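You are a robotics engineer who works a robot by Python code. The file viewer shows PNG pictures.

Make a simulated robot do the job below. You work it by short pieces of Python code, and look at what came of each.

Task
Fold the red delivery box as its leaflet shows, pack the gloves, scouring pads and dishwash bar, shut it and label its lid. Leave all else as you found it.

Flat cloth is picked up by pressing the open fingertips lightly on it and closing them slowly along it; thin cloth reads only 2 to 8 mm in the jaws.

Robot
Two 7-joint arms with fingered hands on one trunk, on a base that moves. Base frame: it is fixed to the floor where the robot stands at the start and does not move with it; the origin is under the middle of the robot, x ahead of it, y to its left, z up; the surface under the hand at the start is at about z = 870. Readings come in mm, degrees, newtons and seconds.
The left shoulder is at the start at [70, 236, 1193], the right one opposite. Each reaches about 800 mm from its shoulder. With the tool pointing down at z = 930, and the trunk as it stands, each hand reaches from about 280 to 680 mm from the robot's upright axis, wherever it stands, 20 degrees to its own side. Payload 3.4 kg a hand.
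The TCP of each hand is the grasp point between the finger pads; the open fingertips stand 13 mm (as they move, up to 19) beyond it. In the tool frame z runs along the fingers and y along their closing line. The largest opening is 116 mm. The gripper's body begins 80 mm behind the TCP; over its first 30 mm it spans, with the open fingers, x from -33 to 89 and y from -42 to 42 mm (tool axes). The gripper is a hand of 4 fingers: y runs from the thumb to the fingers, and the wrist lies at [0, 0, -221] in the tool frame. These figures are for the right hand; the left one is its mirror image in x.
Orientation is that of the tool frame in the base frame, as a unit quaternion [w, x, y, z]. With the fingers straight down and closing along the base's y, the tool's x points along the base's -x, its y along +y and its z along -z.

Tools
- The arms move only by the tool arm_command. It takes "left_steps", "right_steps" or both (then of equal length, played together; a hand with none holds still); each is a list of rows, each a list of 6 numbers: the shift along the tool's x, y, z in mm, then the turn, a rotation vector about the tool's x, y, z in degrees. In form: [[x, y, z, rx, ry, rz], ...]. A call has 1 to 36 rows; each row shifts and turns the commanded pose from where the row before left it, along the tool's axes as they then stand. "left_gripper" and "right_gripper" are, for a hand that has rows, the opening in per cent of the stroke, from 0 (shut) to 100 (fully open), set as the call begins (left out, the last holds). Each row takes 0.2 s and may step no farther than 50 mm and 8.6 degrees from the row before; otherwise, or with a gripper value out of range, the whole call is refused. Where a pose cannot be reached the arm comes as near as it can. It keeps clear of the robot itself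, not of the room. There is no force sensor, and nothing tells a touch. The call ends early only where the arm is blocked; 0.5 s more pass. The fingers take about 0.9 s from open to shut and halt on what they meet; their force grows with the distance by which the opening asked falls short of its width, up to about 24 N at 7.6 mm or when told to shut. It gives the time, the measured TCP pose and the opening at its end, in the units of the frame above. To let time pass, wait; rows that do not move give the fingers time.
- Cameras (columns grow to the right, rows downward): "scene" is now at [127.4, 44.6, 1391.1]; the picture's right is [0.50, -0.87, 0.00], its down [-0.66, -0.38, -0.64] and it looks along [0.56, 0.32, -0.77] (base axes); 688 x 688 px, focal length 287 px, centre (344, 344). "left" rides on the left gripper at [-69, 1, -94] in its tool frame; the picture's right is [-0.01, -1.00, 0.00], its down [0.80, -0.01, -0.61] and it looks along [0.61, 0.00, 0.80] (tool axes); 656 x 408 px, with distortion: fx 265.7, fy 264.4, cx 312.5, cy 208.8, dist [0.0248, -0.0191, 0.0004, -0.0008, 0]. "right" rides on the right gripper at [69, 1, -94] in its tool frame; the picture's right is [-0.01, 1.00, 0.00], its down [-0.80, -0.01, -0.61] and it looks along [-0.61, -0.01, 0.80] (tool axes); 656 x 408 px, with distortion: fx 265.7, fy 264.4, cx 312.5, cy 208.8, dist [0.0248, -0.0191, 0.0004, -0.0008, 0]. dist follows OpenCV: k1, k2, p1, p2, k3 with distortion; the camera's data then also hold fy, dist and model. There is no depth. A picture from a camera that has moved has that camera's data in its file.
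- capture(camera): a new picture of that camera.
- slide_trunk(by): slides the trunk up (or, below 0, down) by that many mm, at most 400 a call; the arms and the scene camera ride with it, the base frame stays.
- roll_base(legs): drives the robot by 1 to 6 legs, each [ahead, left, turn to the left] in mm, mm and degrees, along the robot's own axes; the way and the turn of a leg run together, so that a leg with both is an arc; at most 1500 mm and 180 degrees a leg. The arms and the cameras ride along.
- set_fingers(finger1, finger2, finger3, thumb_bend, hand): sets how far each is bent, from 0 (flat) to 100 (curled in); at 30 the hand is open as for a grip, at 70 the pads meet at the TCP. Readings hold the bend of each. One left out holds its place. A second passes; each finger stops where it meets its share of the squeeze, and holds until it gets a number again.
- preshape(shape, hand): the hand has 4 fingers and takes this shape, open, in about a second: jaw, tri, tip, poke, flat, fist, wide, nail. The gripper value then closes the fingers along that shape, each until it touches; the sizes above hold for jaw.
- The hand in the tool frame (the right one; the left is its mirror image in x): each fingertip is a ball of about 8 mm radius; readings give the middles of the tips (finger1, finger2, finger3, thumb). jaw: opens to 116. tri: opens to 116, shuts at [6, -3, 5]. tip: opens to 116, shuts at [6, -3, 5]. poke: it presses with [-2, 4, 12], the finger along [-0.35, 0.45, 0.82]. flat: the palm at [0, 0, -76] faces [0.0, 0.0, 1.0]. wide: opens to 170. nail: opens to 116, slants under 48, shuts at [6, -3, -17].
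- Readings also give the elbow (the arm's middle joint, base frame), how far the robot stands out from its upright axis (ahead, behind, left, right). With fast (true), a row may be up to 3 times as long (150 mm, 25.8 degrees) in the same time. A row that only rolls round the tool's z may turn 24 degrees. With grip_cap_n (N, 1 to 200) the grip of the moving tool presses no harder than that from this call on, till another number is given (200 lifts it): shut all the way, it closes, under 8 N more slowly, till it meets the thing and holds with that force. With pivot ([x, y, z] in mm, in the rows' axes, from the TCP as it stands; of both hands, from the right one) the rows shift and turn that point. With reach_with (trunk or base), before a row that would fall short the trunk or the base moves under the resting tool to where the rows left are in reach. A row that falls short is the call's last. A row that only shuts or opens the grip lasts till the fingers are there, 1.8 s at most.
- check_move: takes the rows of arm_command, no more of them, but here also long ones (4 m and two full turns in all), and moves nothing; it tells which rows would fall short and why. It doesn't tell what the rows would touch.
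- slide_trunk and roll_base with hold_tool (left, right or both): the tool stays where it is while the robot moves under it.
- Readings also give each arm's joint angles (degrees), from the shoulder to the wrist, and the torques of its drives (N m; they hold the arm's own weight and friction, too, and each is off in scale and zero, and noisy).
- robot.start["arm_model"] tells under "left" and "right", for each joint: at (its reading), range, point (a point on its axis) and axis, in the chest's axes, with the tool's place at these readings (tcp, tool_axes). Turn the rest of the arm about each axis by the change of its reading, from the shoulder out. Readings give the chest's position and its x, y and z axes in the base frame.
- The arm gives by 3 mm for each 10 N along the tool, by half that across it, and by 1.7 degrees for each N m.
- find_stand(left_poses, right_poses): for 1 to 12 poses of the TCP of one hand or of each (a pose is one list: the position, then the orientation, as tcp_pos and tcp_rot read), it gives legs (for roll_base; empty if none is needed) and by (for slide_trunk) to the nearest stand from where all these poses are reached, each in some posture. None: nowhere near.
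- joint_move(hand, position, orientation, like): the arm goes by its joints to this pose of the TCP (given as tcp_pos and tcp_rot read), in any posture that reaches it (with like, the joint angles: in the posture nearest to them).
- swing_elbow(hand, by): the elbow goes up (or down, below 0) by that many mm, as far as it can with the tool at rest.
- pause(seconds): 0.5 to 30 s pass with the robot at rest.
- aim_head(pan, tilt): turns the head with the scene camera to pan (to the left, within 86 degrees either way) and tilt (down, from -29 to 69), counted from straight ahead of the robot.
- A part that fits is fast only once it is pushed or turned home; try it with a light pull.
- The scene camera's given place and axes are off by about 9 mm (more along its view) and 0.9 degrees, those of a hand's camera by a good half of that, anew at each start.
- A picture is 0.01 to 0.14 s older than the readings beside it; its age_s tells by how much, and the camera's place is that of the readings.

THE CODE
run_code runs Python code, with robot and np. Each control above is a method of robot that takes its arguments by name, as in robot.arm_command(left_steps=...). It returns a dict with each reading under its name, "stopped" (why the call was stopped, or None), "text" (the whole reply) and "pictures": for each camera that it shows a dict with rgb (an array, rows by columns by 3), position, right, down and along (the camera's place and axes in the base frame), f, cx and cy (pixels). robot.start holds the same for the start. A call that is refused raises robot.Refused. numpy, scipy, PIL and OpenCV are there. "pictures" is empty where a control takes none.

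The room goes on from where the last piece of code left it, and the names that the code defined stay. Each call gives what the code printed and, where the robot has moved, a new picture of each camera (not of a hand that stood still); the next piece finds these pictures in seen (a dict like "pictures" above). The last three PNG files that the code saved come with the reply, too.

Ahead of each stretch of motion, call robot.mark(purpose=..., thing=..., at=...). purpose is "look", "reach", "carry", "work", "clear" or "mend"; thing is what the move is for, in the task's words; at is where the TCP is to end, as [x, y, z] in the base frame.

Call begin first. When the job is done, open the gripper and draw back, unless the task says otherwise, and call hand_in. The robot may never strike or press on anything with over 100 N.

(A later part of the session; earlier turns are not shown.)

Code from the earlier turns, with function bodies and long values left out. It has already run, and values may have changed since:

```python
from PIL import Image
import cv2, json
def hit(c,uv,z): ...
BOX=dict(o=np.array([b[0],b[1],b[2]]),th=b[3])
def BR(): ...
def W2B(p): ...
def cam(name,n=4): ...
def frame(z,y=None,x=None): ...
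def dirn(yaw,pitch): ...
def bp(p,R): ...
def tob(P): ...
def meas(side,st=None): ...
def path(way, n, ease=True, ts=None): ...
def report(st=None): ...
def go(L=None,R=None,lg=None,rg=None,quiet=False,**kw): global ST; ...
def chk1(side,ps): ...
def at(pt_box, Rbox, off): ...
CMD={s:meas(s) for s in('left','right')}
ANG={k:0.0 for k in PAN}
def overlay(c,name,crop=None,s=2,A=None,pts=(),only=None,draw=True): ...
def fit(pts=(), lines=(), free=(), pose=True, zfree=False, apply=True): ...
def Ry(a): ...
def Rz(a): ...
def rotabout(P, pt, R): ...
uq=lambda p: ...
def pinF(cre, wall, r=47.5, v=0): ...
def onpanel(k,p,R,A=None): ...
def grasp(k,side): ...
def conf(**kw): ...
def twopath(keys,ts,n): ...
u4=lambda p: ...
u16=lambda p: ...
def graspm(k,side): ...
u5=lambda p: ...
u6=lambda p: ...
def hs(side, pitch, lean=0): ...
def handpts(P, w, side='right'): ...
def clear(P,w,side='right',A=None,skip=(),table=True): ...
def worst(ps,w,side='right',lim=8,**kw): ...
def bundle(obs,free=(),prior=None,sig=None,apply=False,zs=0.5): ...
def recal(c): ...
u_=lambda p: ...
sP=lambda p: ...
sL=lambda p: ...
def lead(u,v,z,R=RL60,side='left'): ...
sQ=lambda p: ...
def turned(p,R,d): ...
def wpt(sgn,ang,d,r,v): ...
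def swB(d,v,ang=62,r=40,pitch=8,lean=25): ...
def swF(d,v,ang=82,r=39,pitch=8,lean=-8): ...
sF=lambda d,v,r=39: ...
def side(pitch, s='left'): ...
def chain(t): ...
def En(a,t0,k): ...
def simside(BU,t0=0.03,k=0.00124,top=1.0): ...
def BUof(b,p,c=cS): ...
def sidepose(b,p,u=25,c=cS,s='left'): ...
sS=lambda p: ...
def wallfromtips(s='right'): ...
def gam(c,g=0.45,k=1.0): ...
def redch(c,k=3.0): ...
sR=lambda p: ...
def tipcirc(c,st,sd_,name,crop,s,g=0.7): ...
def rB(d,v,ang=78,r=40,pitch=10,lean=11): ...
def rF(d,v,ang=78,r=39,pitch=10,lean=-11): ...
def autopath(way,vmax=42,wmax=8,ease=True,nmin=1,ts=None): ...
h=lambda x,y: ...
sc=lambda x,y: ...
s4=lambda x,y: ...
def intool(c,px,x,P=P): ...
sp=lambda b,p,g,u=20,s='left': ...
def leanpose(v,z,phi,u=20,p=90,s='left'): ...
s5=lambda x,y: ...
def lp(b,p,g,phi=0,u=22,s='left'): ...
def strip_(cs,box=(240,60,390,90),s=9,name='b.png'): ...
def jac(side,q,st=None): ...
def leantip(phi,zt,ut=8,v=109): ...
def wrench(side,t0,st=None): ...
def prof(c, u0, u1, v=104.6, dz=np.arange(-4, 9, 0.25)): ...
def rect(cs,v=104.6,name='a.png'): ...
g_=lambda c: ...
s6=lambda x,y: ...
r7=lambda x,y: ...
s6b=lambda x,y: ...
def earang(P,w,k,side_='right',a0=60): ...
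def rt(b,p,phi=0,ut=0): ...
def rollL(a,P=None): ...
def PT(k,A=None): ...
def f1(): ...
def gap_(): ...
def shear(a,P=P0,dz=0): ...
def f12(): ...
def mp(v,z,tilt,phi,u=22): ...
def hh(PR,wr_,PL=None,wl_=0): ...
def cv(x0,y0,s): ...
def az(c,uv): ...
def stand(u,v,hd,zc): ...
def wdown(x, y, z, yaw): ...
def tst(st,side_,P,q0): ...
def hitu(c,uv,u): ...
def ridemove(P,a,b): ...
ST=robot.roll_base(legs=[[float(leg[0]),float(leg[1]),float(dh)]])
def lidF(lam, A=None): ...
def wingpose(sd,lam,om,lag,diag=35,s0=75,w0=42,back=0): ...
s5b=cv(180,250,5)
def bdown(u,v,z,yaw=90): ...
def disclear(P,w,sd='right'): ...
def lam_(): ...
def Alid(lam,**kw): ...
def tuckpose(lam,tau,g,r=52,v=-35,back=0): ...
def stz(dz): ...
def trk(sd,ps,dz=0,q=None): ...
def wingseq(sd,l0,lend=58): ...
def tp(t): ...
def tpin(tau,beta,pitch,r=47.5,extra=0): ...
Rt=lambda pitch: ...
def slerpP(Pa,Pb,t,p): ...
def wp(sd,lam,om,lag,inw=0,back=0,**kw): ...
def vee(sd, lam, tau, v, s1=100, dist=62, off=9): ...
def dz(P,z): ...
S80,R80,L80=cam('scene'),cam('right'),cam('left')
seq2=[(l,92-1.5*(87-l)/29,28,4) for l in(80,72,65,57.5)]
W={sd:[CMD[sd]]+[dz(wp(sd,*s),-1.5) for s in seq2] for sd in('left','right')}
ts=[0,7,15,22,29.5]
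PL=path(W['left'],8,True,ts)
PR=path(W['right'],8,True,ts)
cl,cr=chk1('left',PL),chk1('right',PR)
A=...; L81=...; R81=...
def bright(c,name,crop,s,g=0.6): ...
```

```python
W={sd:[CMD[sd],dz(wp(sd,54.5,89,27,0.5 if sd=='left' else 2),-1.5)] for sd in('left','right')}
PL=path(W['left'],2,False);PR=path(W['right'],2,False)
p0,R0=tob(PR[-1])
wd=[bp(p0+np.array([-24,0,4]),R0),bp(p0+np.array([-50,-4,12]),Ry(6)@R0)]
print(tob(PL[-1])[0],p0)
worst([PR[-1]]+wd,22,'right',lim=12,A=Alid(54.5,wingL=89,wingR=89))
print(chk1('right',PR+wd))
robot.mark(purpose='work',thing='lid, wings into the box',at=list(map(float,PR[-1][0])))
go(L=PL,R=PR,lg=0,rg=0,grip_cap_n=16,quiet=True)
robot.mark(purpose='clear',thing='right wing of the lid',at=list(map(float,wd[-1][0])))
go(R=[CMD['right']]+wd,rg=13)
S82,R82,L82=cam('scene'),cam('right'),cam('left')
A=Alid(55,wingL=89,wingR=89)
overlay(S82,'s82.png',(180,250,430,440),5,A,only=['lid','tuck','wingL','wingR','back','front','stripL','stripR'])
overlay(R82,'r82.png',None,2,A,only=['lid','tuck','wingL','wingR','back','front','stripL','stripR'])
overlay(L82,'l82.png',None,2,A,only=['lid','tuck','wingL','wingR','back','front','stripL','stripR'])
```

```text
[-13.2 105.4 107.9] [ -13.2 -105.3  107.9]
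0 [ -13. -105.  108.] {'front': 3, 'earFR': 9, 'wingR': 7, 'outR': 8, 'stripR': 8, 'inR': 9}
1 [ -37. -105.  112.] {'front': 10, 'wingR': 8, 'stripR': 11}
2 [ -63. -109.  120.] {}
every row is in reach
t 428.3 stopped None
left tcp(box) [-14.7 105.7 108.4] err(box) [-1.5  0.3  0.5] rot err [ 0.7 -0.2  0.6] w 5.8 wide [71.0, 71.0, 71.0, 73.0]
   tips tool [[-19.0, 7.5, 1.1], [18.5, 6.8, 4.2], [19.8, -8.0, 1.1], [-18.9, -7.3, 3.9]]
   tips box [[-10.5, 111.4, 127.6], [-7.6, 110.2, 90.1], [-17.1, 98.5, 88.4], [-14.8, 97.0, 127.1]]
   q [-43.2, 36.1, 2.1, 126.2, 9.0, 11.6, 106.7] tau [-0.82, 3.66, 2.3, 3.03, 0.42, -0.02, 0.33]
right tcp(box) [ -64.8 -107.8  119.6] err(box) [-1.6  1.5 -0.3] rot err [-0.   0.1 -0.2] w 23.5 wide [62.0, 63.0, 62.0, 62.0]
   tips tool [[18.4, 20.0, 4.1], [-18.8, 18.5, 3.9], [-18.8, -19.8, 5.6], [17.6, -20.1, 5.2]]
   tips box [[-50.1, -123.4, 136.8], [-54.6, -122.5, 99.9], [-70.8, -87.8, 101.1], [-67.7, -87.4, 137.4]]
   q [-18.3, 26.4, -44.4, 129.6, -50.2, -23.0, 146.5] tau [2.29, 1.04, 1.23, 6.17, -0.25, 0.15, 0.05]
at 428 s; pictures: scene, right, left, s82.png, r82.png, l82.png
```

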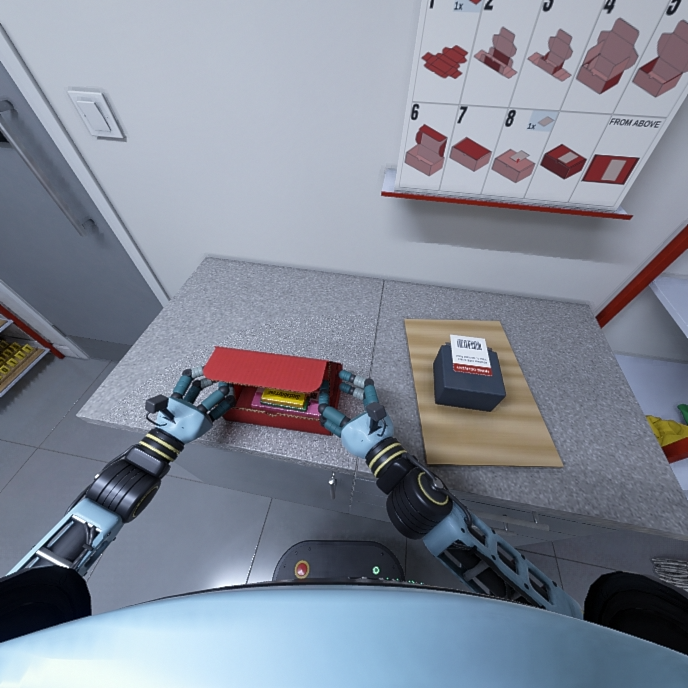

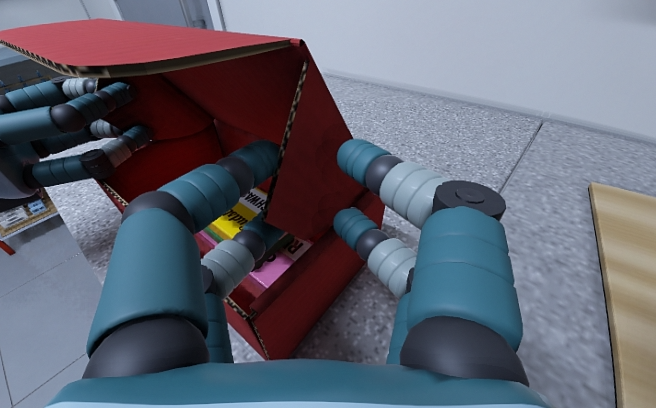

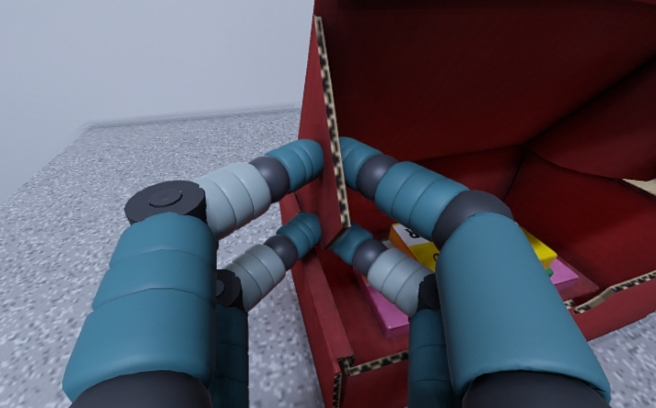

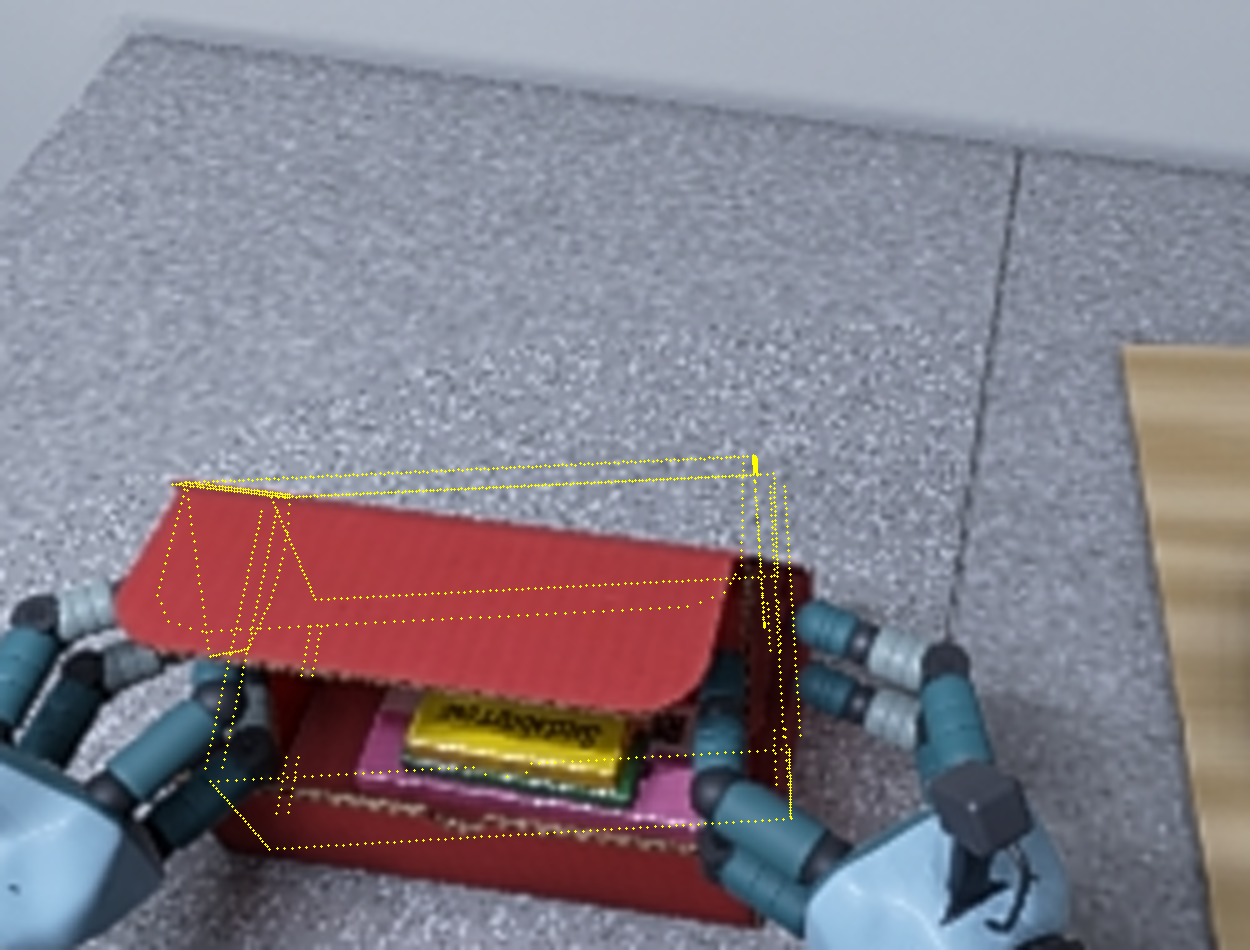

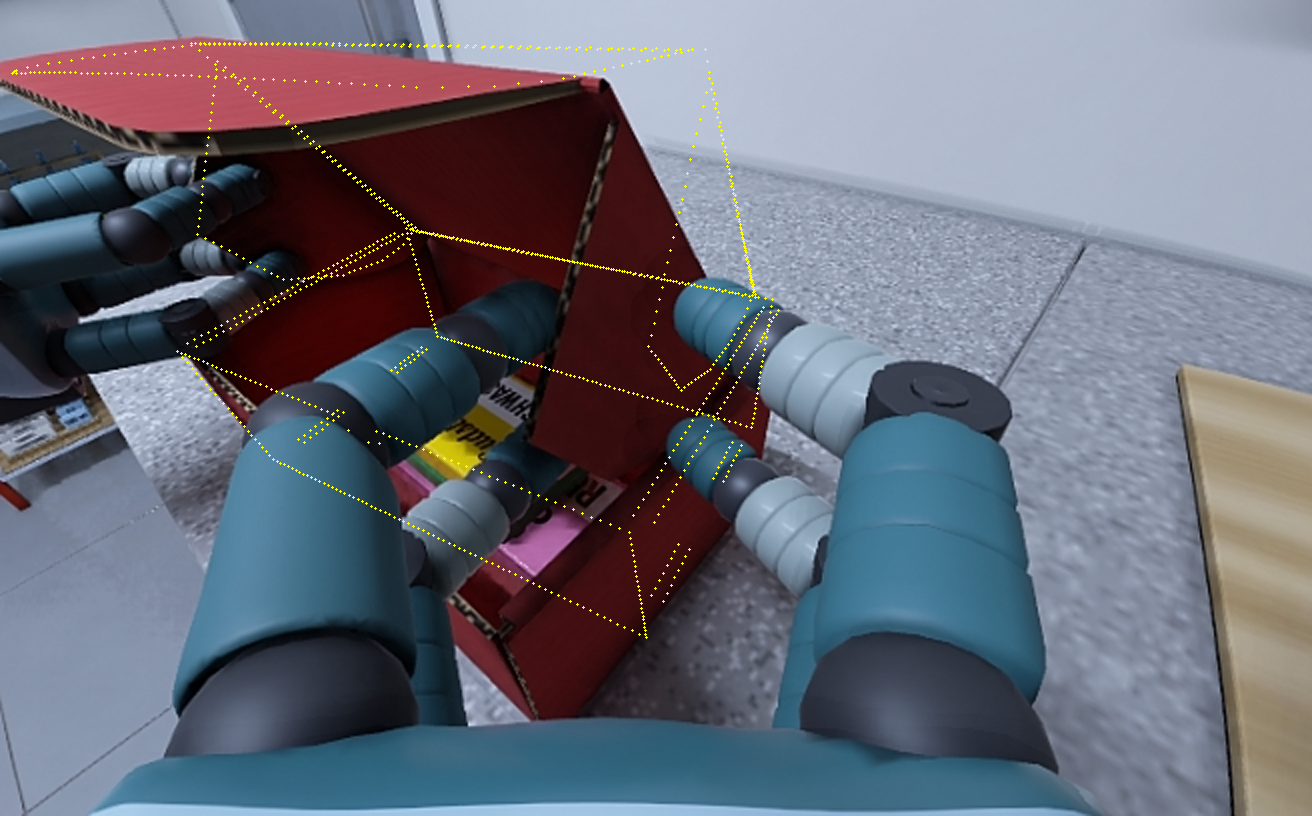

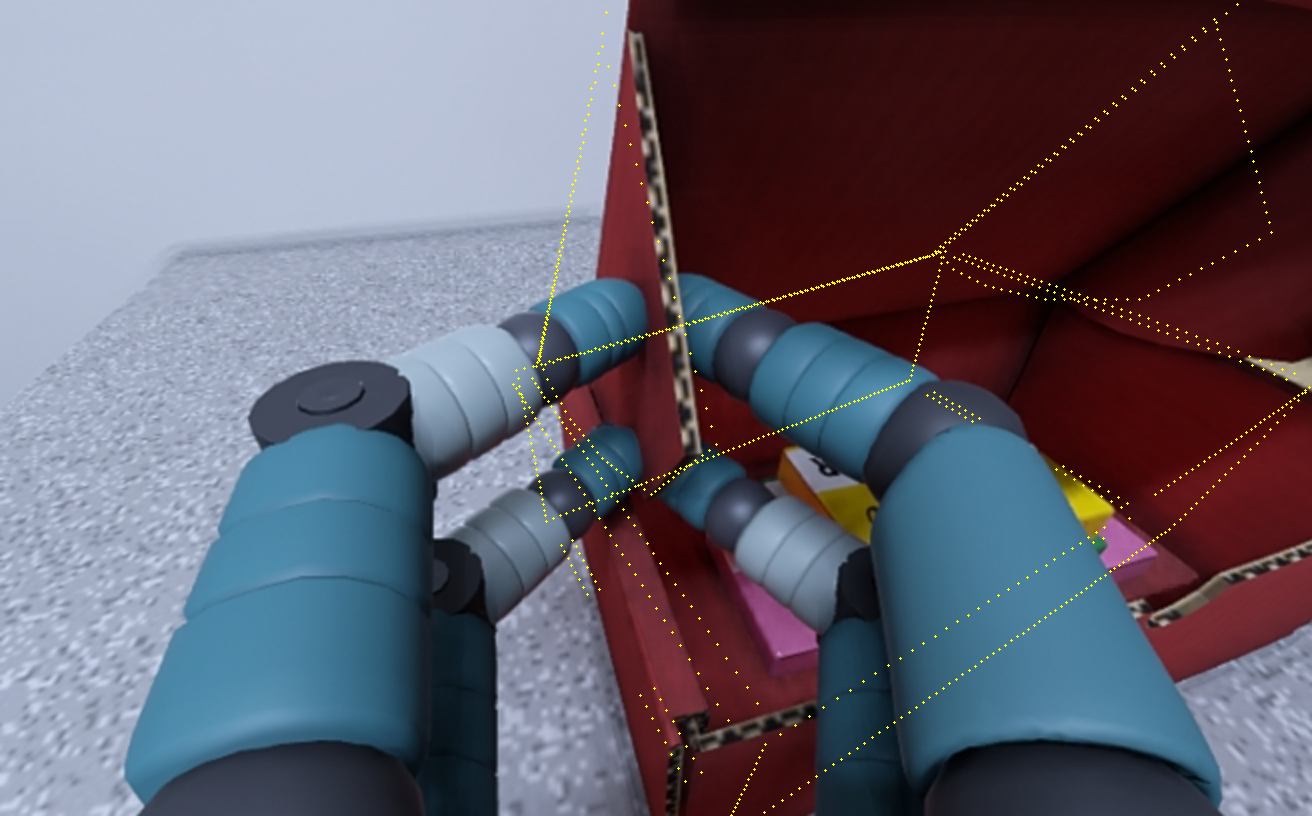

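```python
ANG.update(Alid(54,wingL=89,wingR=89))
Bsave=dict(BOX)
BOX['th']-=11;BOX['o']=BOX['o']+np.array([-20,0,0])
pts=[(S82,'lid',(262,102.5,-1),s5b(178,478)),(S82,'lid',(262,-102.5,-1),s5b(752,553)),(S82,'front',(-126,0,-1),s5b(490,830)),(S82,'outR',(65.3,-187,-2),s5b(810,568)),
 (R82,'lid',(262,-102.5,-1),h(603,82)),(R82,'wingR',(253,-102.5,-1),h(610,122)),(R82,'wingR',(232,-166,-1),h(530,440)),(R82,'wingR',(193,-166,-2),h(603,480)),(R82,'outR',(-65.3,-187,-2),h(510,630)),(R82,'lid',(137.2,102.5,0),h(428,237)),
 (L82,'wingL',(253,102.5,-1),h(636,33)),(L82,'wingL',(232,166,-1),h(692,455)),(L82,'lid',(137.2,-102.5,0),h(1060,285)),(L82,'front',(-137.2,110,-1),h(690,742))]
lines=[(S82,'tuck',(328,78,-1),(328,-78,-1),s5b(300,672)),(S82,'tuck',(328,78,-1),(328,-78,-1),s5b(600,705)),
 (S82,'bottom',(-65.7,100,-2),(-65.7,-100,-2),s5b(300,856)),(S82,'bottom',(-65.7,100,-2),(-65.7,-100,-2),s5b(750,925)),
 (S82,'front',(-137.2,110,-1),(-137.2,-110,-1),s5b(350,800)),(S82,'front',(-137.2,110,-1),(-137.2,-110,-1),s5b(650,843)),
 (L82,'front',(-137.2,110,-1),(-137.2,-110,-1),h(800,716)),(L82,'front',(-137.2,110,-1),(-137.2,-110,-1),h(1280,556))]
fit(pts,lines,free=['lid','tuck','wingL','wingR','front','back'])
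print('lam',lam_(),lidF(90)[0]);report()
print({k:round(x) for k,x in clear(meas('right',ST),23,'right').items() if x<15})
overlay(S82,'s82.png',(180,250,430,480),5,only=['lid','tuck','wingL','wingR','back','front','stripL','stripR'])
overlay(R82,'r82.png',None,2,only=['lid','tuck','wingL','wingR','back','front','stripL','stripR'])
overlay(L82,'l82.png',None,2,only=['lid','tuck','wingL','wingR','back','front','stripL','stripR'])
```

```text
shift(box) [ 0.4 -2.4  0. ] turn -1.18 {'lid': np.float64(33.6), 'tuck': np.float64(54.0), 'wingL': np.float64(89.3), 'wingR': np.float64(88.1), 'front': np.float64(87.6), 'back': np.float64(90.4)}
 res [-0.6  0.8  0.   0.4 -4.1 -1.7  2.  -1.5 -3.2 -0.7  4.1 -0.5 -5.4  1.6  0.2  0.8  0.8  8.4  1.   0.8 -8.4  0.7 -0.1 -0.6 -4.5 -0.4  2.3  1.2  0.8 -0.7  0.1  0.5  1.1
  1.1  1.6  0.5]
{'o': array([522.1, 247. , 870.2]), 'th': np.float64(-8.16308495780698)}
lam 56.06763121754052 [63.2  0.3 73. ]
t 428.3 stopped None
left tcp(box) [-17.3 105.4 108.4] err(box) [-1.5 -0.   0.5] rot err [ 0.8 -0.1  0.6] w 5.8 wide [71.0, 71.0, 71.0, 73.0]
   tips tool [[-19.0, 7.5, 1.1], [18.5, 6.8, 4.2], [19.8, -8.0, 1.1], [-18.9, -7.3, 3.9]]
   tips box [[-14.4, 111.9, 127.6], [-11.3, 111.3, 90.1], [-18.1, 97.9, 88.4], [-15.5, 96.9, 127.1]]
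   q [-43.2, 36.1, 2.1, 126.2, 9.0, 11.6, 106.7] tau [-0.82, 3.66, 2.3, 3.03, 0.42, -0.02, 0.33]
right tcp(box) [ -21.2 -113.8  119.6] err(box) [-1.8  1.1 -0.3] rot err [-0.1  0.1 -0.2] w 23.5 wide [62.0, 63.0, 62.0, 62.0]
   tips tool [[18.4, 20.0, 4.1], [-18.8, 18.5, 3.9], [-18.8, -19.8, 5.6], [17.6, -20.1, 5.2]]
   tips box [[-3.6, -126.0, 136.8], [-8.2, -126.1, 99.9], [-31.3, -95.6, 101.1], [-28.4, -94.5, 137.4]]
   q [-18.3, 26.4, -44.4, 129.6, -50.2, -23.0, 146.5] tau [2.29, 1.04, 1.23, 6.17, -0.25, 0.15, 0.05]
{'wingR': -1}
at 428 s; pictures: s82.png, r82.png, l82.png
```

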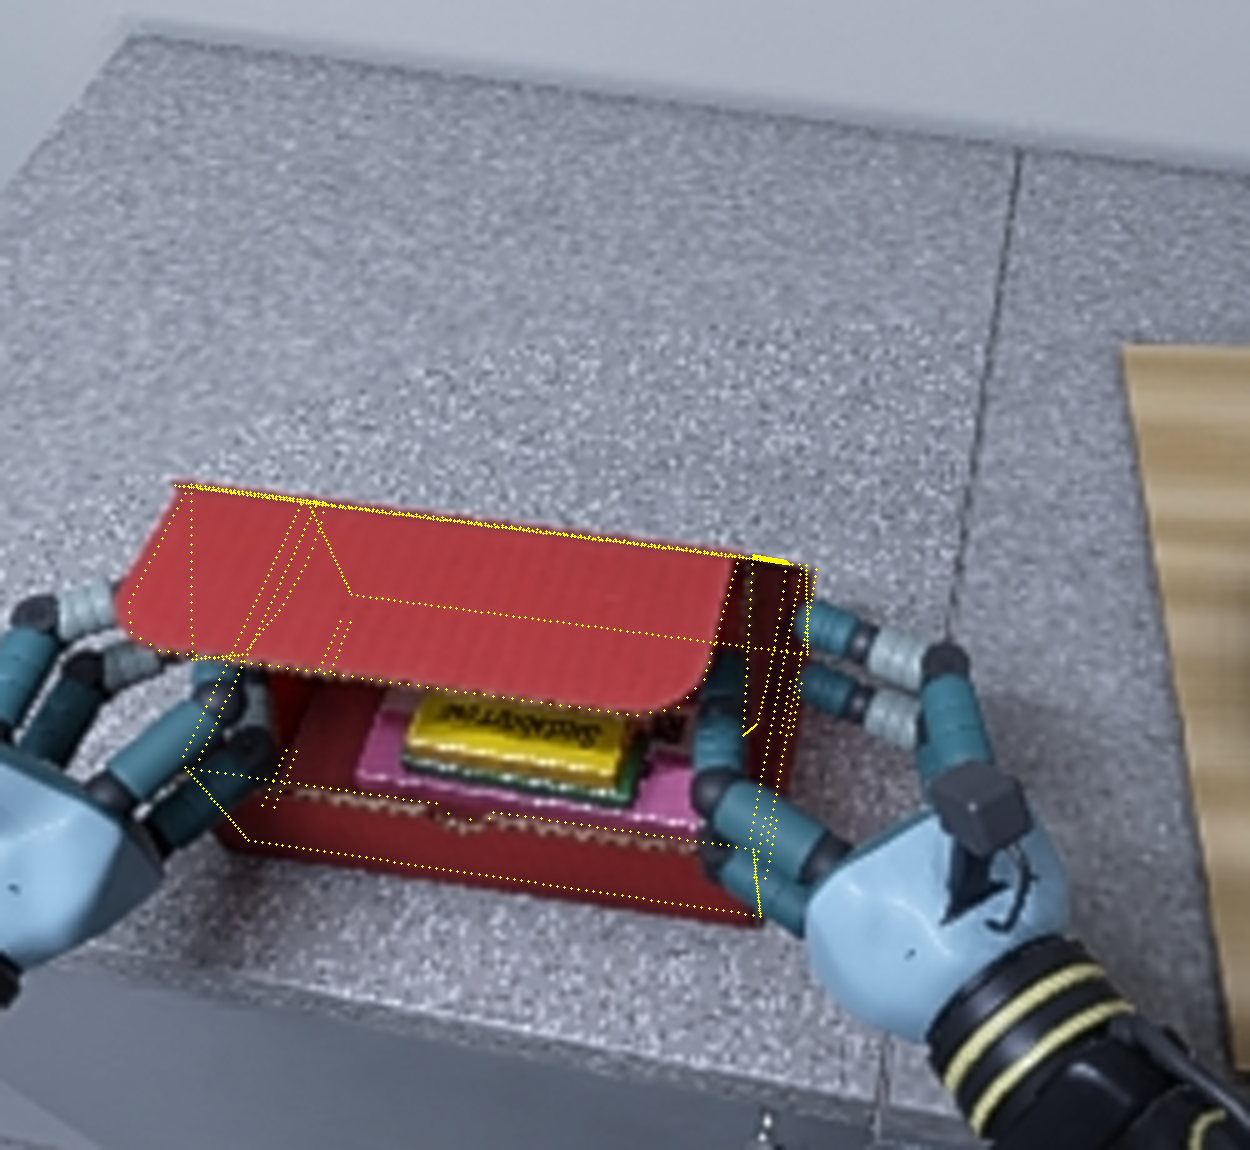

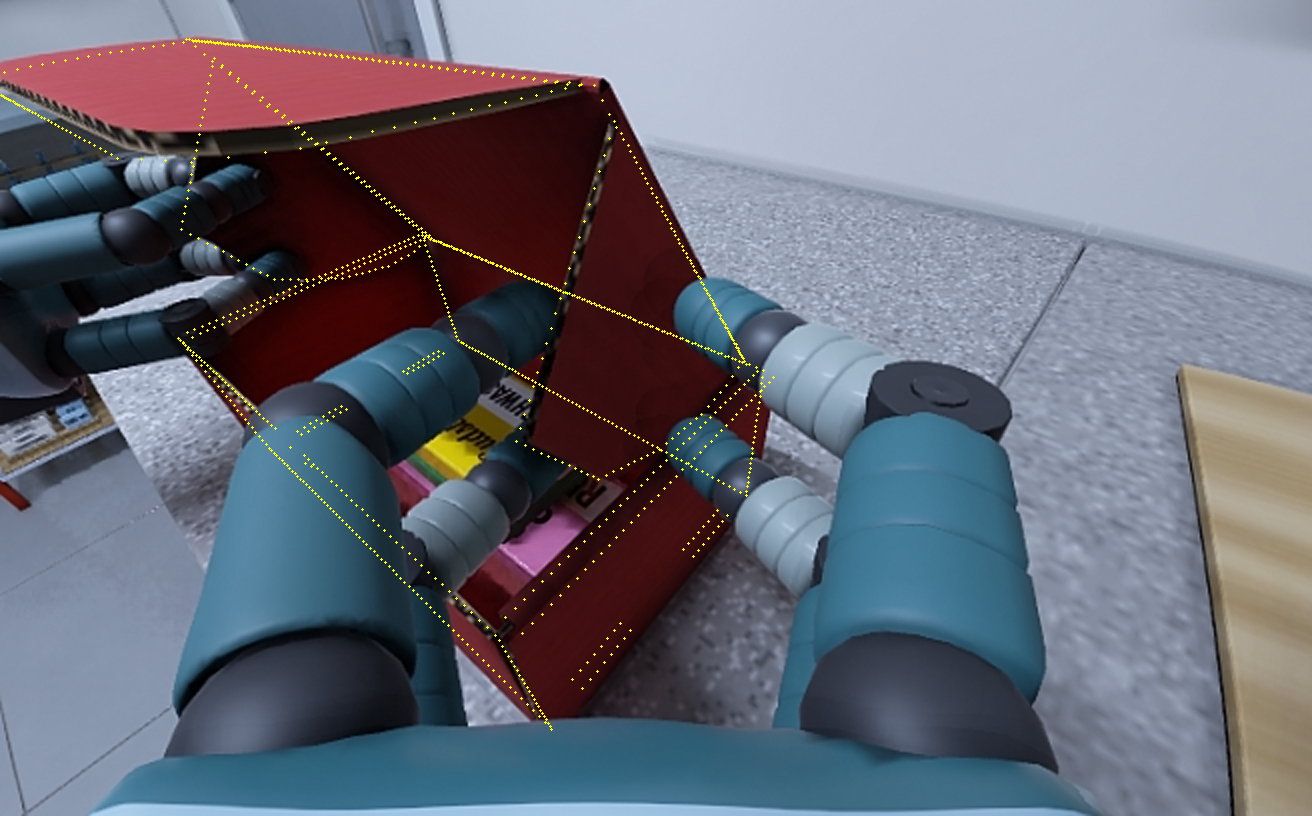

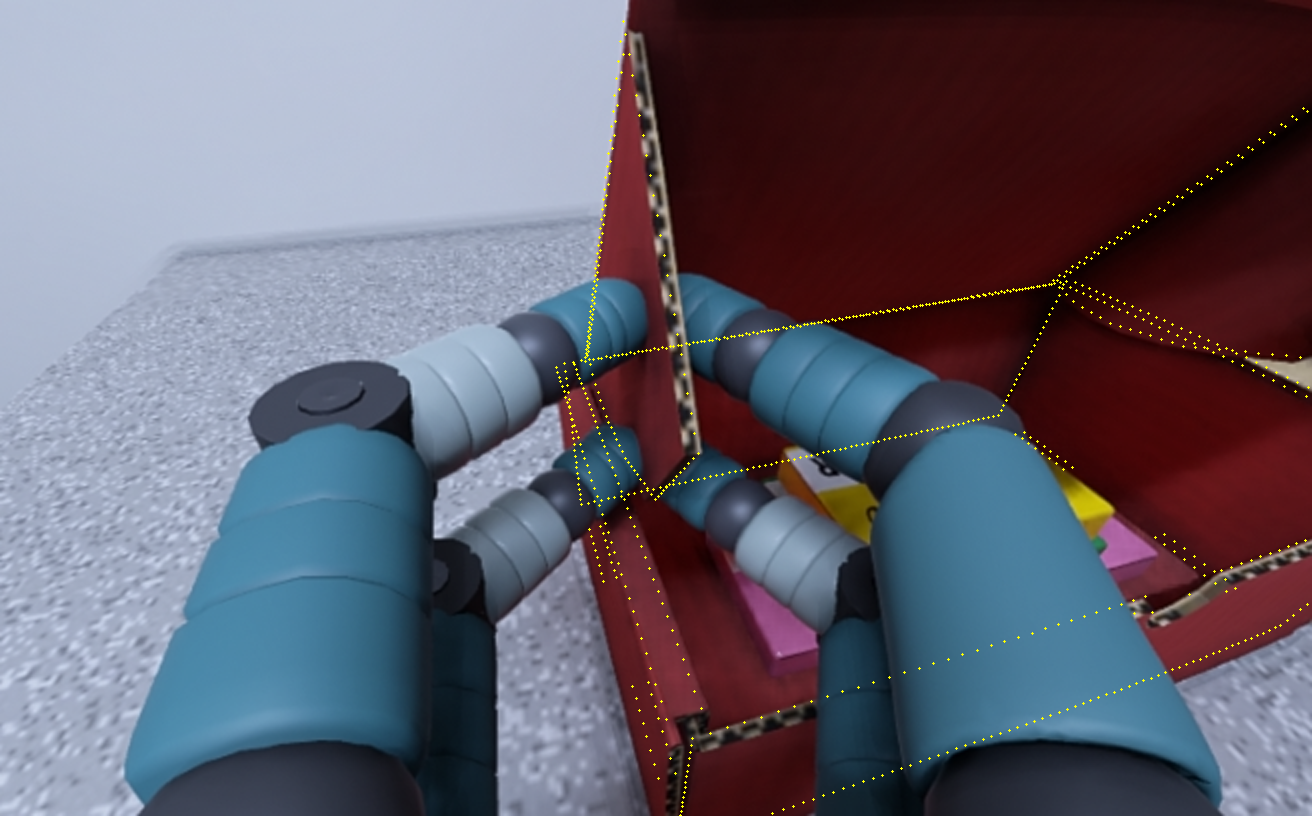

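```python
print('counter edge',W2B(hit(S82,(345,470),868)),W2B(hit(S82,(200,444),868)))
pL,RL=tob(CMD['left']);pinL=pL+RL@np.array([0,0,3.]);print('L z axis',RL[:,2].round(2),'yaw',np.degrees(np.arctan2(RL[1,2],RL[0,2])))
def Lrot(a): return at(pinL,Rz(a)@RL,[0,0,3.])
PL=[Lrot(5),Lrot(10),Lrot(13)]
for t in(54,66,72,78,84): print(t,{k:round(x) for k,x in clear(PL[-1],3,'left',dict(ANG,tuck=t)).items() if x<25})
print(chk1('left',PL))
lam=lam_()
for v in(-15,-35):
    q=np.array([65,20,-60,90,80,-80,60.])
    seq=[(56,72),(52,85),(47,100),(42,108),(34,108),(26,108)]
    ps=[vee('right',l,t,v,s1=106)[0] for l,t in seq];T=trk('right',ps,q=q)
    for (l,t),P,tt in zip(seq,ps,T):
        z=tob(P)[1][:,2];o=clear(P,46,'right',Alid(l,tuck=t))
        print((l,t),'r',round(vee('right',l,t,v,s1=106)[1]),tob(P)[0].round(),'pitch',round(np.degrees(np.arctan2(-z[2],z[0]))),tt.round(0),{k:round(x) for k,x in o.items() if x<15})
```

```text
counter edge [-129.5 -147.6   -2.2] [-124.2  146.2   -2.2]
L z axis [ 1.  -0.3  0. ] yaw -15.63480302996269
54 {'front': 4, 'earFL': 16, 'lid': 23, 'wingL': -1, 'outL': 8, 'stripL': 7, 'inL': 9}
66 {'front': 4, 'earFL': 16, 'lid': 23, 'wingL': -1, 'outL': 8, 'stripL': 7, 'inL': 9}
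72 {'front': 4, 'earFL': 16, 'lid': 23, 'tuck': 19, 'wingL': -1, 'outL': 8, 'stripL': 7, 'inL': 9}
78 {'front': 4, 'earFL': 16, 'lid': 23, 'tuck': 13, 'wingL': -1, 'outL': 8, 'stripL': 7, 'inL': 9}
84 {'front': 4, 'earFL': 16, 'lid': 23, 'tuck': 6, 'wingL': -1, 'outL': 8, 'stripL': 7, 'inL': 9}
every row is in reach
(56, 72) r 43 [-19. -15. 174.] pitch 97 [ 94.  -5. -91.  72. 101. -91.  85.   0.] {'lid': 0, 'tuck': -1}
(52, 85) r 45 [-26. -15. 163.] pitch 83 [ 99.  -5. -97.  85.  93. -84.  97.   0.] {'lid': 0, 'tuck': -1}
(47, 100) r 49 [-32. -15. 148.] pitch 65 [ 100.   -8. -102.   96.   76.  -85.  113.    0.] {'lid': 0, 'tuck': -1}
(42, 108) r 52 [-37. -15. 135.] pitch 53 [  96.  -12. -105.   99.   61.  -93.  122.    0.] {'lid': 0, 'tuck': 0}
(34, 108) r 52 [-45. -15. 121.] pitch 45 [  90.  -15. -107.  100.   50. -100.  126.    0.] {'front': 14, 'lid': 0, 'tuck': 0}
(26, 108) r 52 [-50. -15. 105.] pitch 37 [  80.  -17. -110.   99.   35. -108.  125.    0.] {'front': -4, 'lid': 0, 'tuck': 0}
(56, 72) r 43 [-19. -35. 174.] pitch 97 [ 94.  -1. -91.  77. 101. -90.  86.   0.] {'lid': 0, 'tuck': -1}
(52, 85) r 45 [-26. -35. 163.] pitch 83 [100.  -0. -98.  90.  93. -83.  98.   0.] {'lid': 0, 'tuck': -1}
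(47, 100) r 49 [-32. -35. 148.] pitch 65 [ 102.   -4. -103.  101.   76.  -84.  115.    0.] {'lid': 0, 'tuck': -1}
(42, 108) r 52 [-37. -35. 135.] pitch 53 [  99.   -9. -106.  105.   63.  -91.  124.    0.] {'lid': 0, 'tuck': -1}
(34, 108) r 52 [-45. -35. 121.] pitch 45 [  93.  -12. -109.  105.   52.  -99.  129.    0.] {'front': 14, 'lid': 0, 'tuck': -1}
(26, 108) r 52 [-50. -35. 105.] pitch 37 [  85.  -15. -112.  104.   39. -107.  130.    0.] {'front': -4, 'lid': 0, 'tuck': 0}
at 428 s; pictures: scene
```

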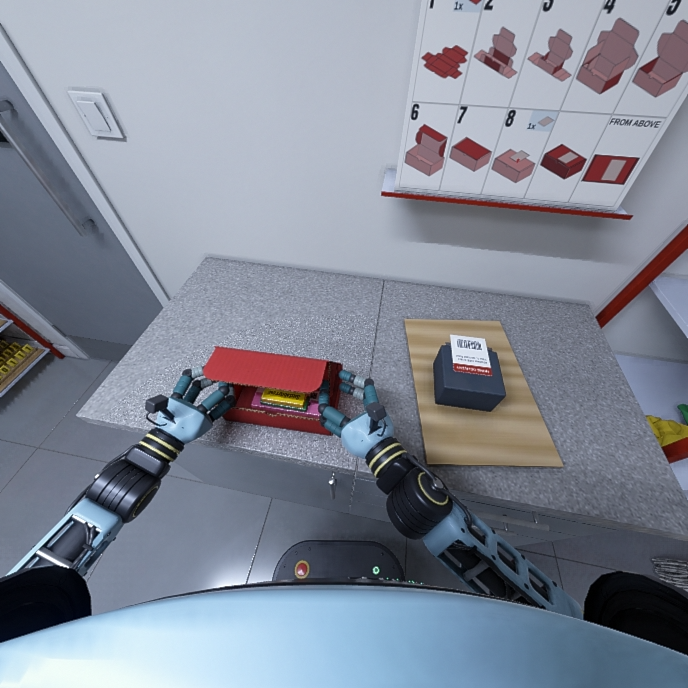

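```python
for dist,seq in((70,[(56,72,98),(52,85,95),(47,100,90),(42,112,85),(34,112,85),(26,112,85),(22,112,85)]),):
    q=np.array([65,20,-60,90,80,-80,60.])
    ps=[vee('right',l,t,-25,s1=s1,dist=dist)[0] for l,t,s1 in seq];T=trk('right',ps,q=q)
    for (l,t,s1),P,tt in zip(seq,ps,T):
        z=tob(P)[1][:,2];o=clear(P,dist-16,'right',Alid(l,tuck=t))
        print((l,t,s1),'r',round(vee('right',l,t,-25,s1=s1,dist=dist)[1]),tob(P)[0].round(),'pitch',round(np.degrees(np.arctan2(-z[2],z[0]))),tt.round(0),{k:round(x) for k,x in o.items() if x<15})
V1=vee('right',56,72,-25,s1=98,dist=70)[0];pv,Rv=tob(V1)
Vup=bp(pv+np.array([0,0,42]),Rv)
p0,R0=tob(CMD['right'])
w1=bp(p0+np.array([-32,2,4]),R0)
w2=slerpP(w1,Vup,0.12,[-92,-128,150]);w3=slerpP(w1,Vup,0.42,[-95,-120,222]);w4=slerpP(w1,Vup,0.8,[-45,-60,238])
PR=autopath([CMD['right'],w1,w2,w3,w4,Vup],vmax=36,wmax=8)
print(len(PR));print(trk('right',PR).round(0));worst(PR,[24]*2+[54]*40,'right',lim=20)
print(chk1('right',PR))
```

```text
(56, 72, 98) r 46 [-18. -25. 170.] pitch 101 [ 92.  -4. -91.  71. 104. -92.  82.   0.] {'lid': 0, 'tuck': -1}
(52, 85, 95) r 47 [-23. -25. 158.] pitch 90 [ 97.  -2. -97.  82.  98. -84.  91.   0.] {'lid': 0, 'tuck': -1}
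(47, 100, 90) r 51 [-27. -25. 141.] pitch 77 [  99.   -3. -100.   91.   86.  -82.  103.    0.] {'lid': 0, 'tuck': 0}
(42, 112, 85) r 56 [-28. -25. 126.] pitch 65 [  96.   -6. -103.   97.   71.  -85.  114.    0.] {'lid': 0, 'tuck': 0}
(34, 112, 85) r 56 [-34. -25. 113.] pitch 57 [  93.   -9. -105.  100.   61.  -90.  120.    0.] {'front': 9, 'lid': 0, 'tuck': 0}
(26, 112, 85) r 56 [-39. -25.  99.] pitch 49 [  87.  -11. -107.  101.   49.  -97.  124.    0.] {'front': -4, 'lid': 0, 'tuck': 0}
(22, 112, 85) r 56 [-40. -25.  91.] pitch 45 [  83.  -12. -108.  100.   42. -101.  124.    0.] {'front': -6, 'lid': 0, 'tuck': 0}
15
[[ -29.   17.  -38.  131.  -38.  -15.  125.    0.]
 [ -34.   21.  -40.  137.  -34.  -19.  117.    0.]
 [ -49.    6.  -33.  144.   11.  -23.   56.   13.]
 [ -51.   -5.  -33.  144.   18.  -33.   38.   39.]
 [  92.   31. -106.  144.   24.  -69.  172.   59.]
 [ 127.   31. -118.  144.   52.  -43.  172.   47.]
 [ 143.   27. -125.  144.   63.  -30.  169.   29.]
 [ 115.   39. -103.  144.   70.  -52.  146.    6.]
 [ 103.   37.  -91.  137.   79.  -62.  132.    0.]
 [ 101.   30.  -88.  126.   89.  -67.  121.    0.]
 [ 102.   23.  -88.  114.   97.  -73.  110.    0.]
 [ 103.   16.  -89.  101.  104.  -78.  101.    0.]
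 [ 103.    7.  -91.   88.  110.  -83.   92.    0.]
 [ 103.   -0.  -94.   76.  113.  -88.   85.    0.]
 [ 102.   -4.  -95.   69.  115.  -91.   81.    0.]]
0 [ -39. -113.  122.] {'wingR': 8}
1 [ -69. -118.  130.] {}
2 [ -92. -128.  149.] {}
3 [ -93. -127.  170.] {}
4 [ -94. -126.  193.] {}
5 [ -95. -123.  213.] {}
6 [ -95. -119.  223.] {}
7 [ -90. -112.  228.] {}
8 [-80. -99. 233.] {}
9 [-67. -85. 236.] {}
10 [-53. -69. 238.] {}
11 [-41. -56. 237.] {}
12 [-31. -42. 229.] {}
13 [-22. -31. 218.] {}
14 [-18. -25. 212.] {}
right hand would fall short: row 3, 4, 5, 6, 7, 8, 9, 10, 11, 12, 13, 14, 15 (row 3: joint 4 at its end (1 is at the shoulder); short by 13.0 mm and 3.0 degrees; another posture of the arm reaches the last pose; with reach_with th
at 428 s; pictures: scene
```

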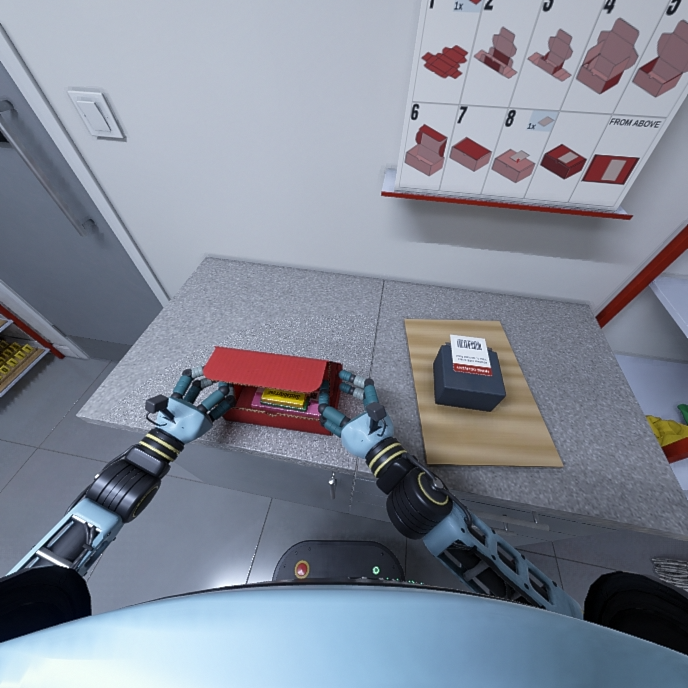

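```python
dist=62;seq=[(56,72,103),(52,85,98),(47,100,91),(42,112,84),(34,112,84),(26,112,84),(22,112,84)]
q=np.array([65,20,-60,90,80,-80,60.])
ps=[vee('right',l,t,-25,s1=s1,dist=dist)[0] for l,t,s1 in seq];T=trk('right',ps,q=q)
for (l,t,s1),P,tt in zip(seq,ps,T):
    z=tob(P)[1][:,2];o=clear(P,dist-16,'right',Alid(l,tuck=t))
    print((l,t,s1),'r',round(vee('right',l,t,-25,s1=s1,dist=dist)[1]),tob(P)[0].round(),'pitch',round(np.degrees(np.arctan2(-z[2],z[0]))),tt.round(0),{k:round(x) for k,x in o.items() if x<15})
V1=ps[0];pv,Rv=tob(V1)
Vup=bp(pv+np.array([-2,0,36]),Rv)
w1=bp(p0+np.array([-30,1,3]),R0)
w2=bp([-58,-146,132],Rz(16)@R0)
w3=slerpP(w2,Vup,0.3,[-25,-168,178]);w4=slerpP(w2,Vup,0.68,[-18,-112,226])
PR=autopath([CMD['right'],w1,w2,w3,w4,Vup],vmax=36,wmax=8)
print(len(PR));print(trk('right',PR).round(0));worst(PR,[24]*2+[46]*40,'right',lim=20)
print(chk1('right',PR),min(disclear(P,46) for P in PR))
```

```text
(56, 72, 103) r 41 [-17. -25. 173.] pitch 100 [ 93.  -3. -91.  71. 103. -91.  83.   0.] {'lid': 0, 'tuck': -1}
(52, 85, 98) r 40 [-21. -25. 161.] pitch 91 [ 97.  -2. -96.  80. 100. -85.  90.   0.] {'lid': 0, 'tuck': -1}
(47, 100, 91) r 41 [-24. -25. 146.] pitch 82 [ 98.  -3. -99.  88.  91. -82.  98.   0.] {'lid': 0, 'tuck': 0}
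(42, 112, 84) r 43 [-24. -25. 132.] pitch 74 [  97.   -4. -101.   92.   81.  -82.  105.    0.] {'lid': 0, 'tuck': 0}
(34, 112, 84) r 43 [-32. -25. 119.] pitch 66 [  95.   -6. -103.   97.   71.  -85.  113.    0.] {'lid': 0, 'tuck': 0}
(26, 112, 84) r 43 [-37. -25. 105.] pitch 58 [  91.   -8. -105.   99.   60.  -90.  119.    0.] {'front': 5, 'lid': 0, 'tuck': 0}
(22, 112, 84) r 43 [-39. -25.  98.] pitch 54 [  88.   -9. -106.  100.   54.  -94.  121.    0.] {'front': -3, 'lid': 0, 'tuck': 0}
16
[[-30.  17. -38. 131. -39. -15. 125.   0.]
 [-31.  22. -37. 134. -27. -13. 115.   0.]
 [-27.  36. -34. 137.  -8. -10. 111.   0.]
 [-21.  47. -33. 140.   7. -13. 107.   0.]
 [-13.  53. -32. 144.  23. -24. 101.   1.]
 [  4.  60. -36. 144.  40. -32.  99.   6.]
 [ 17.  59. -37. 144.  52. -45.  96.   3.]
 [ 28.  54. -39. 142.  59. -60.  96.   0.]
 [ 44.  49. -47. 138.  67. -70.  98.   0.]
 [ 62.  44. -58. 131.  75. -75. 101.   0.]
 [ 77.  38. -69. 123.  84. -77. 101.   0.]
 [ 89.  31. -79. 114.  93. -77.  99.   0.]
 [ 97.  22. -86. 103. 101. -79.  95.   0.]
 [101.  11. -91.  90. 108. -83.  90.   0.]
 [102.   1. -94.  78. 112. -87.  85.   0.]
 [102.  -4. -95.  71. 113. -90.  82.   0.]]
0 [ -41. -114.  122.] {'wingR': 9}
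1 [ -55. -119.  125.] {'wingR': 18}
2 [ -58. -139.  129.] {}
3 [ -56. -151.  136.] {}
4 [ -46. -160.  149.] {}
5 [ -34. -166.  164.] {}
6 [ -25. -168.  178.] {}
7 [ -21. -163.  191.] {}
8 [ -20. -152.  206.] {}
9 [ -19. -136.  218.] {}
10 [ -18. -119.  225.] {}
11 [ -18. -102.  226.] {}
12 [-17. -81. 224.] {}
13 [-18. -57. 220.] {}
14 [-18. -36. 213.] {}
15 [-19. -25. 209.] {'lid': 19, 'tuck': 19}
right hand would fall short: row 5, 6, 7, 8, 9, 10, 11, 12, 13 (row 5: joint 4 at its end (1 is at the shoulder); short by 5.0 mm and 2.0 degrees; another posture of the arm reaches the last pose; with reach_with the robot looks f 125
at 428 s; pictures: scene
```

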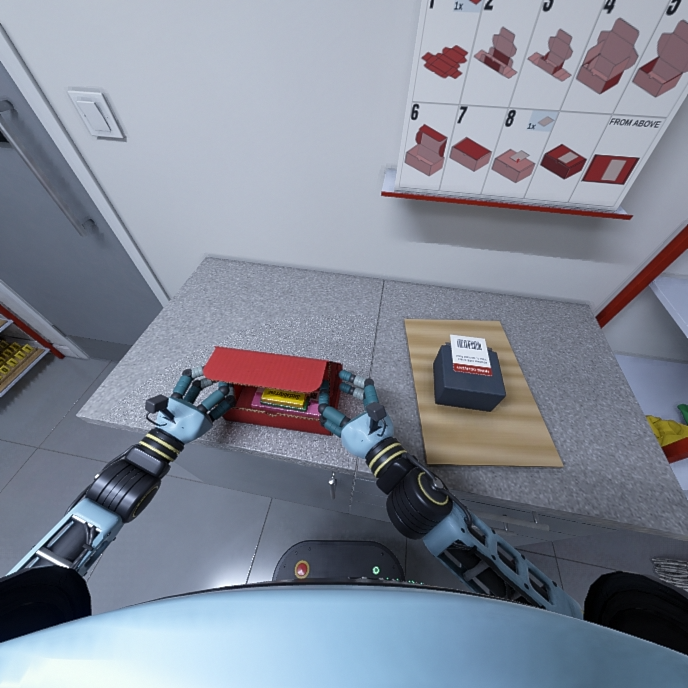

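```python
w2=bp([-54,-143,131],Rz(22)@R0)
w3=bp([-8,-158,172],frame(dirn(78,24),x=[0,0,1]))
w4=slerpP(w3,Vup,0.55,[-8,-108,224])
PR=autopath([CMD['right'],w1,w2,w3,w4,Vup],vmax=36,wmax=8)
print(len(PR));print(trk('right',PR).round(0));worst(PR,[24]*2+[46]*40,'right',lim=20)
print(chk1('right',PR),min(disclear(P,46) for P in PR))
```

```text
17
[[-30.  18. -38. 131. -39. -15. 125.   0.]
 [-31.  21. -37. 133. -27. -13. 115.   0.]
 [-25.  33. -36. 135.  -9. -11. 110.   0.]
 [-17.  46. -37. 135.   7.  -6. 107.   0.]
 [ -5.  57. -42. 136.  23.  -8. 103.   0.]
 [ 18.  66. -54. 136.  46. -11.  93.   0.]
 [ 29.  66. -54. 134.  77. -22.  71.   0.]
 [ 36.  63. -53. 133.  81. -35.  72.   0.]
 [ 45.  58. -53. 132.  81. -48.  79.   0.]
 [ 55.  51. -56. 128.  82. -61.  84.   0.]
 [ 66.  44. -62. 123.  85. -69.  88.   0.]
 [ 78.  38. -70. 117.  90. -73.  90.   0.]
 [ 88.  31. -79. 109.  96. -76.  90.   0.]
 [ 95.  21. -85. 100. 102. -79.  89.   0.]
 [100.  11. -91.  88. 108. -83.  87.   0.]
 [102.   1. -94.  77. 112. -87.  84.   0.]
 [102.  -4. -95.  71. 113. -90.  82.   0.]]
0 [ -41. -114.  122.] {'wingR': 9}
1 [ -52. -116.  125.] {'wingR': 15}
2 [ -55. -128.  127.] {}
3 [ -54. -140.  130.] {}
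4 [ -48. -148.  137.] {}
5 [ -29. -154.  151.] {}
6 [ -12. -158.  166.] {}
7 [  -7. -157.  179.] {}
8 [  -6. -150.  193.] {}
9 [  -5. -140.  207.] {}
10 [  -6. -126.  218.] {}
11 [  -8. -112.  224.] {}
12 [ -9. -97. 224.] {}
13 [-12. -77. 222.] {}
14 [-15. -55. 218.] {}
15 [-17. -35. 213.] {}
16 [-19. -25. 209.] {'lid': 19, 'tuck': 19}
every row is in reach 107
at 428 s; pictures: scene
```

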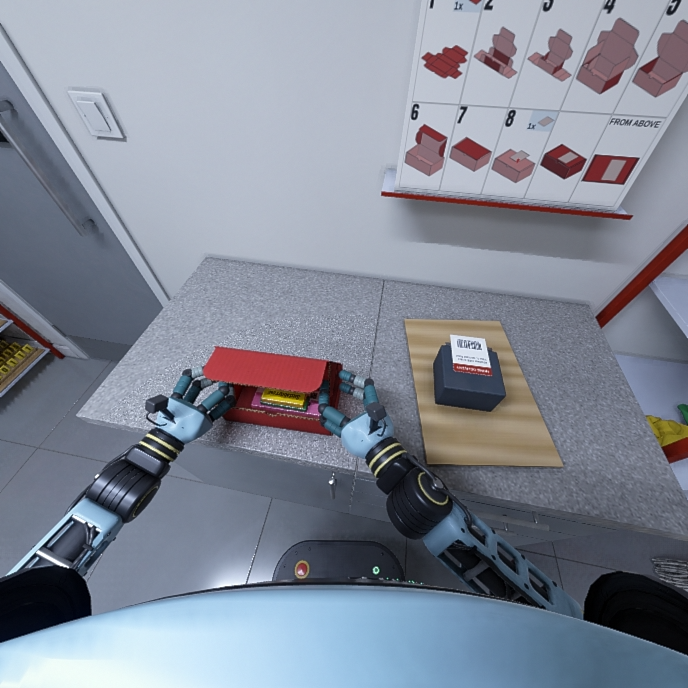

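```python
worst(PR[:5],46,'right',lim=20)
c=chk1('right',PR+ps[:-1]);print(c)
if c.startswith('every'):
    robot.mark(purpose='mend',thing='left wing of the lid',at=list(map(float,PL[-1][0])))
    go(L=PL,lg=0,grip_cap_n=18,quiet=True)
    robot.mark(purpose='reach',thing='lid and front tuck',at=list(map(float,PR[-1][0])))
    go(R=PR,rg=27,grip_cap_n=200)
    S83,R83,L83=cam('scene'),cam('right'),cam('left')
    oo=['lid','tuck','wingL','wingR','back','front','stripL','stripR']
    overlay(S83,'s83.png',(180,250,430,480),5,only=oo);overlay(R83,'r83.png',None,2,only=oo);overlay(L83,'l83.png',None,2,only=oo)
```

```text
0 [ -41. -114.  122.] {'wingR': 18}
1 [ -52. -116.  125.] {}
2 [ -55. -128.  127.] {}
3 [ -54. -140.  130.] {}
4 [ -48. -148.  137.] {}
every row is in reach
t 434.3 stopped None
left tcp(box) [-17.4 102.8 110.1] err(box) [-1.5 -1.9  2.2] rot err [0.2 0.3 0.6] w 5.8 wide [71.0, 71.0, 71.0, 74.0]
   tips tool [[-19.3, 6.7, 2.2], [18.7, 6.1, 4.5], [19.5, -6.3, 1.0], [-18.3, -6.0, 2.5]]
   tips box [[-15.0, 109.1, 129.5], [-12.7, 109.1, 91.5], [-16.7, 96.8, 90.5], [-15.1, 96.4, 128.3]]
   q [-43.6, 15.3, 0.5, 129.9, 3.0, 4.6, 97.2] tau [-1.97, 1.64, 1.33, 3.77, 0.34, 0.13, 0.27]
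right tcp(box) [-17.6 -22.2 209.9] err(box) [1.1 2.8 0.8] rot err [-0.2  0.1 -0.2] w 47.4 wide [55.0, 54.0, 54.0, 53.0]
   tips tool [[19.6, 30.9, 3.8], [-19.6, 31.3, 4.2], [-18.8, -31.2, 4.0], [18.4, -32.3, 3.8]]
   tips box [[12.3, -2.8, 200.8], [12.5, -42.0, 200.5], [-49.0, -40.9, 211.4], [-50.0, -3.7, 211.6]]
   q [94.6, -4.1, -85.4, 71.0, 102.8, -96.6, 84.6] tau [12.85, 1.51, 6.49, -0.11, 0.14, -0.08, 0.1]
at 434 s; pictures: scene, right, left, s83.png, r83.png, l83.png
```

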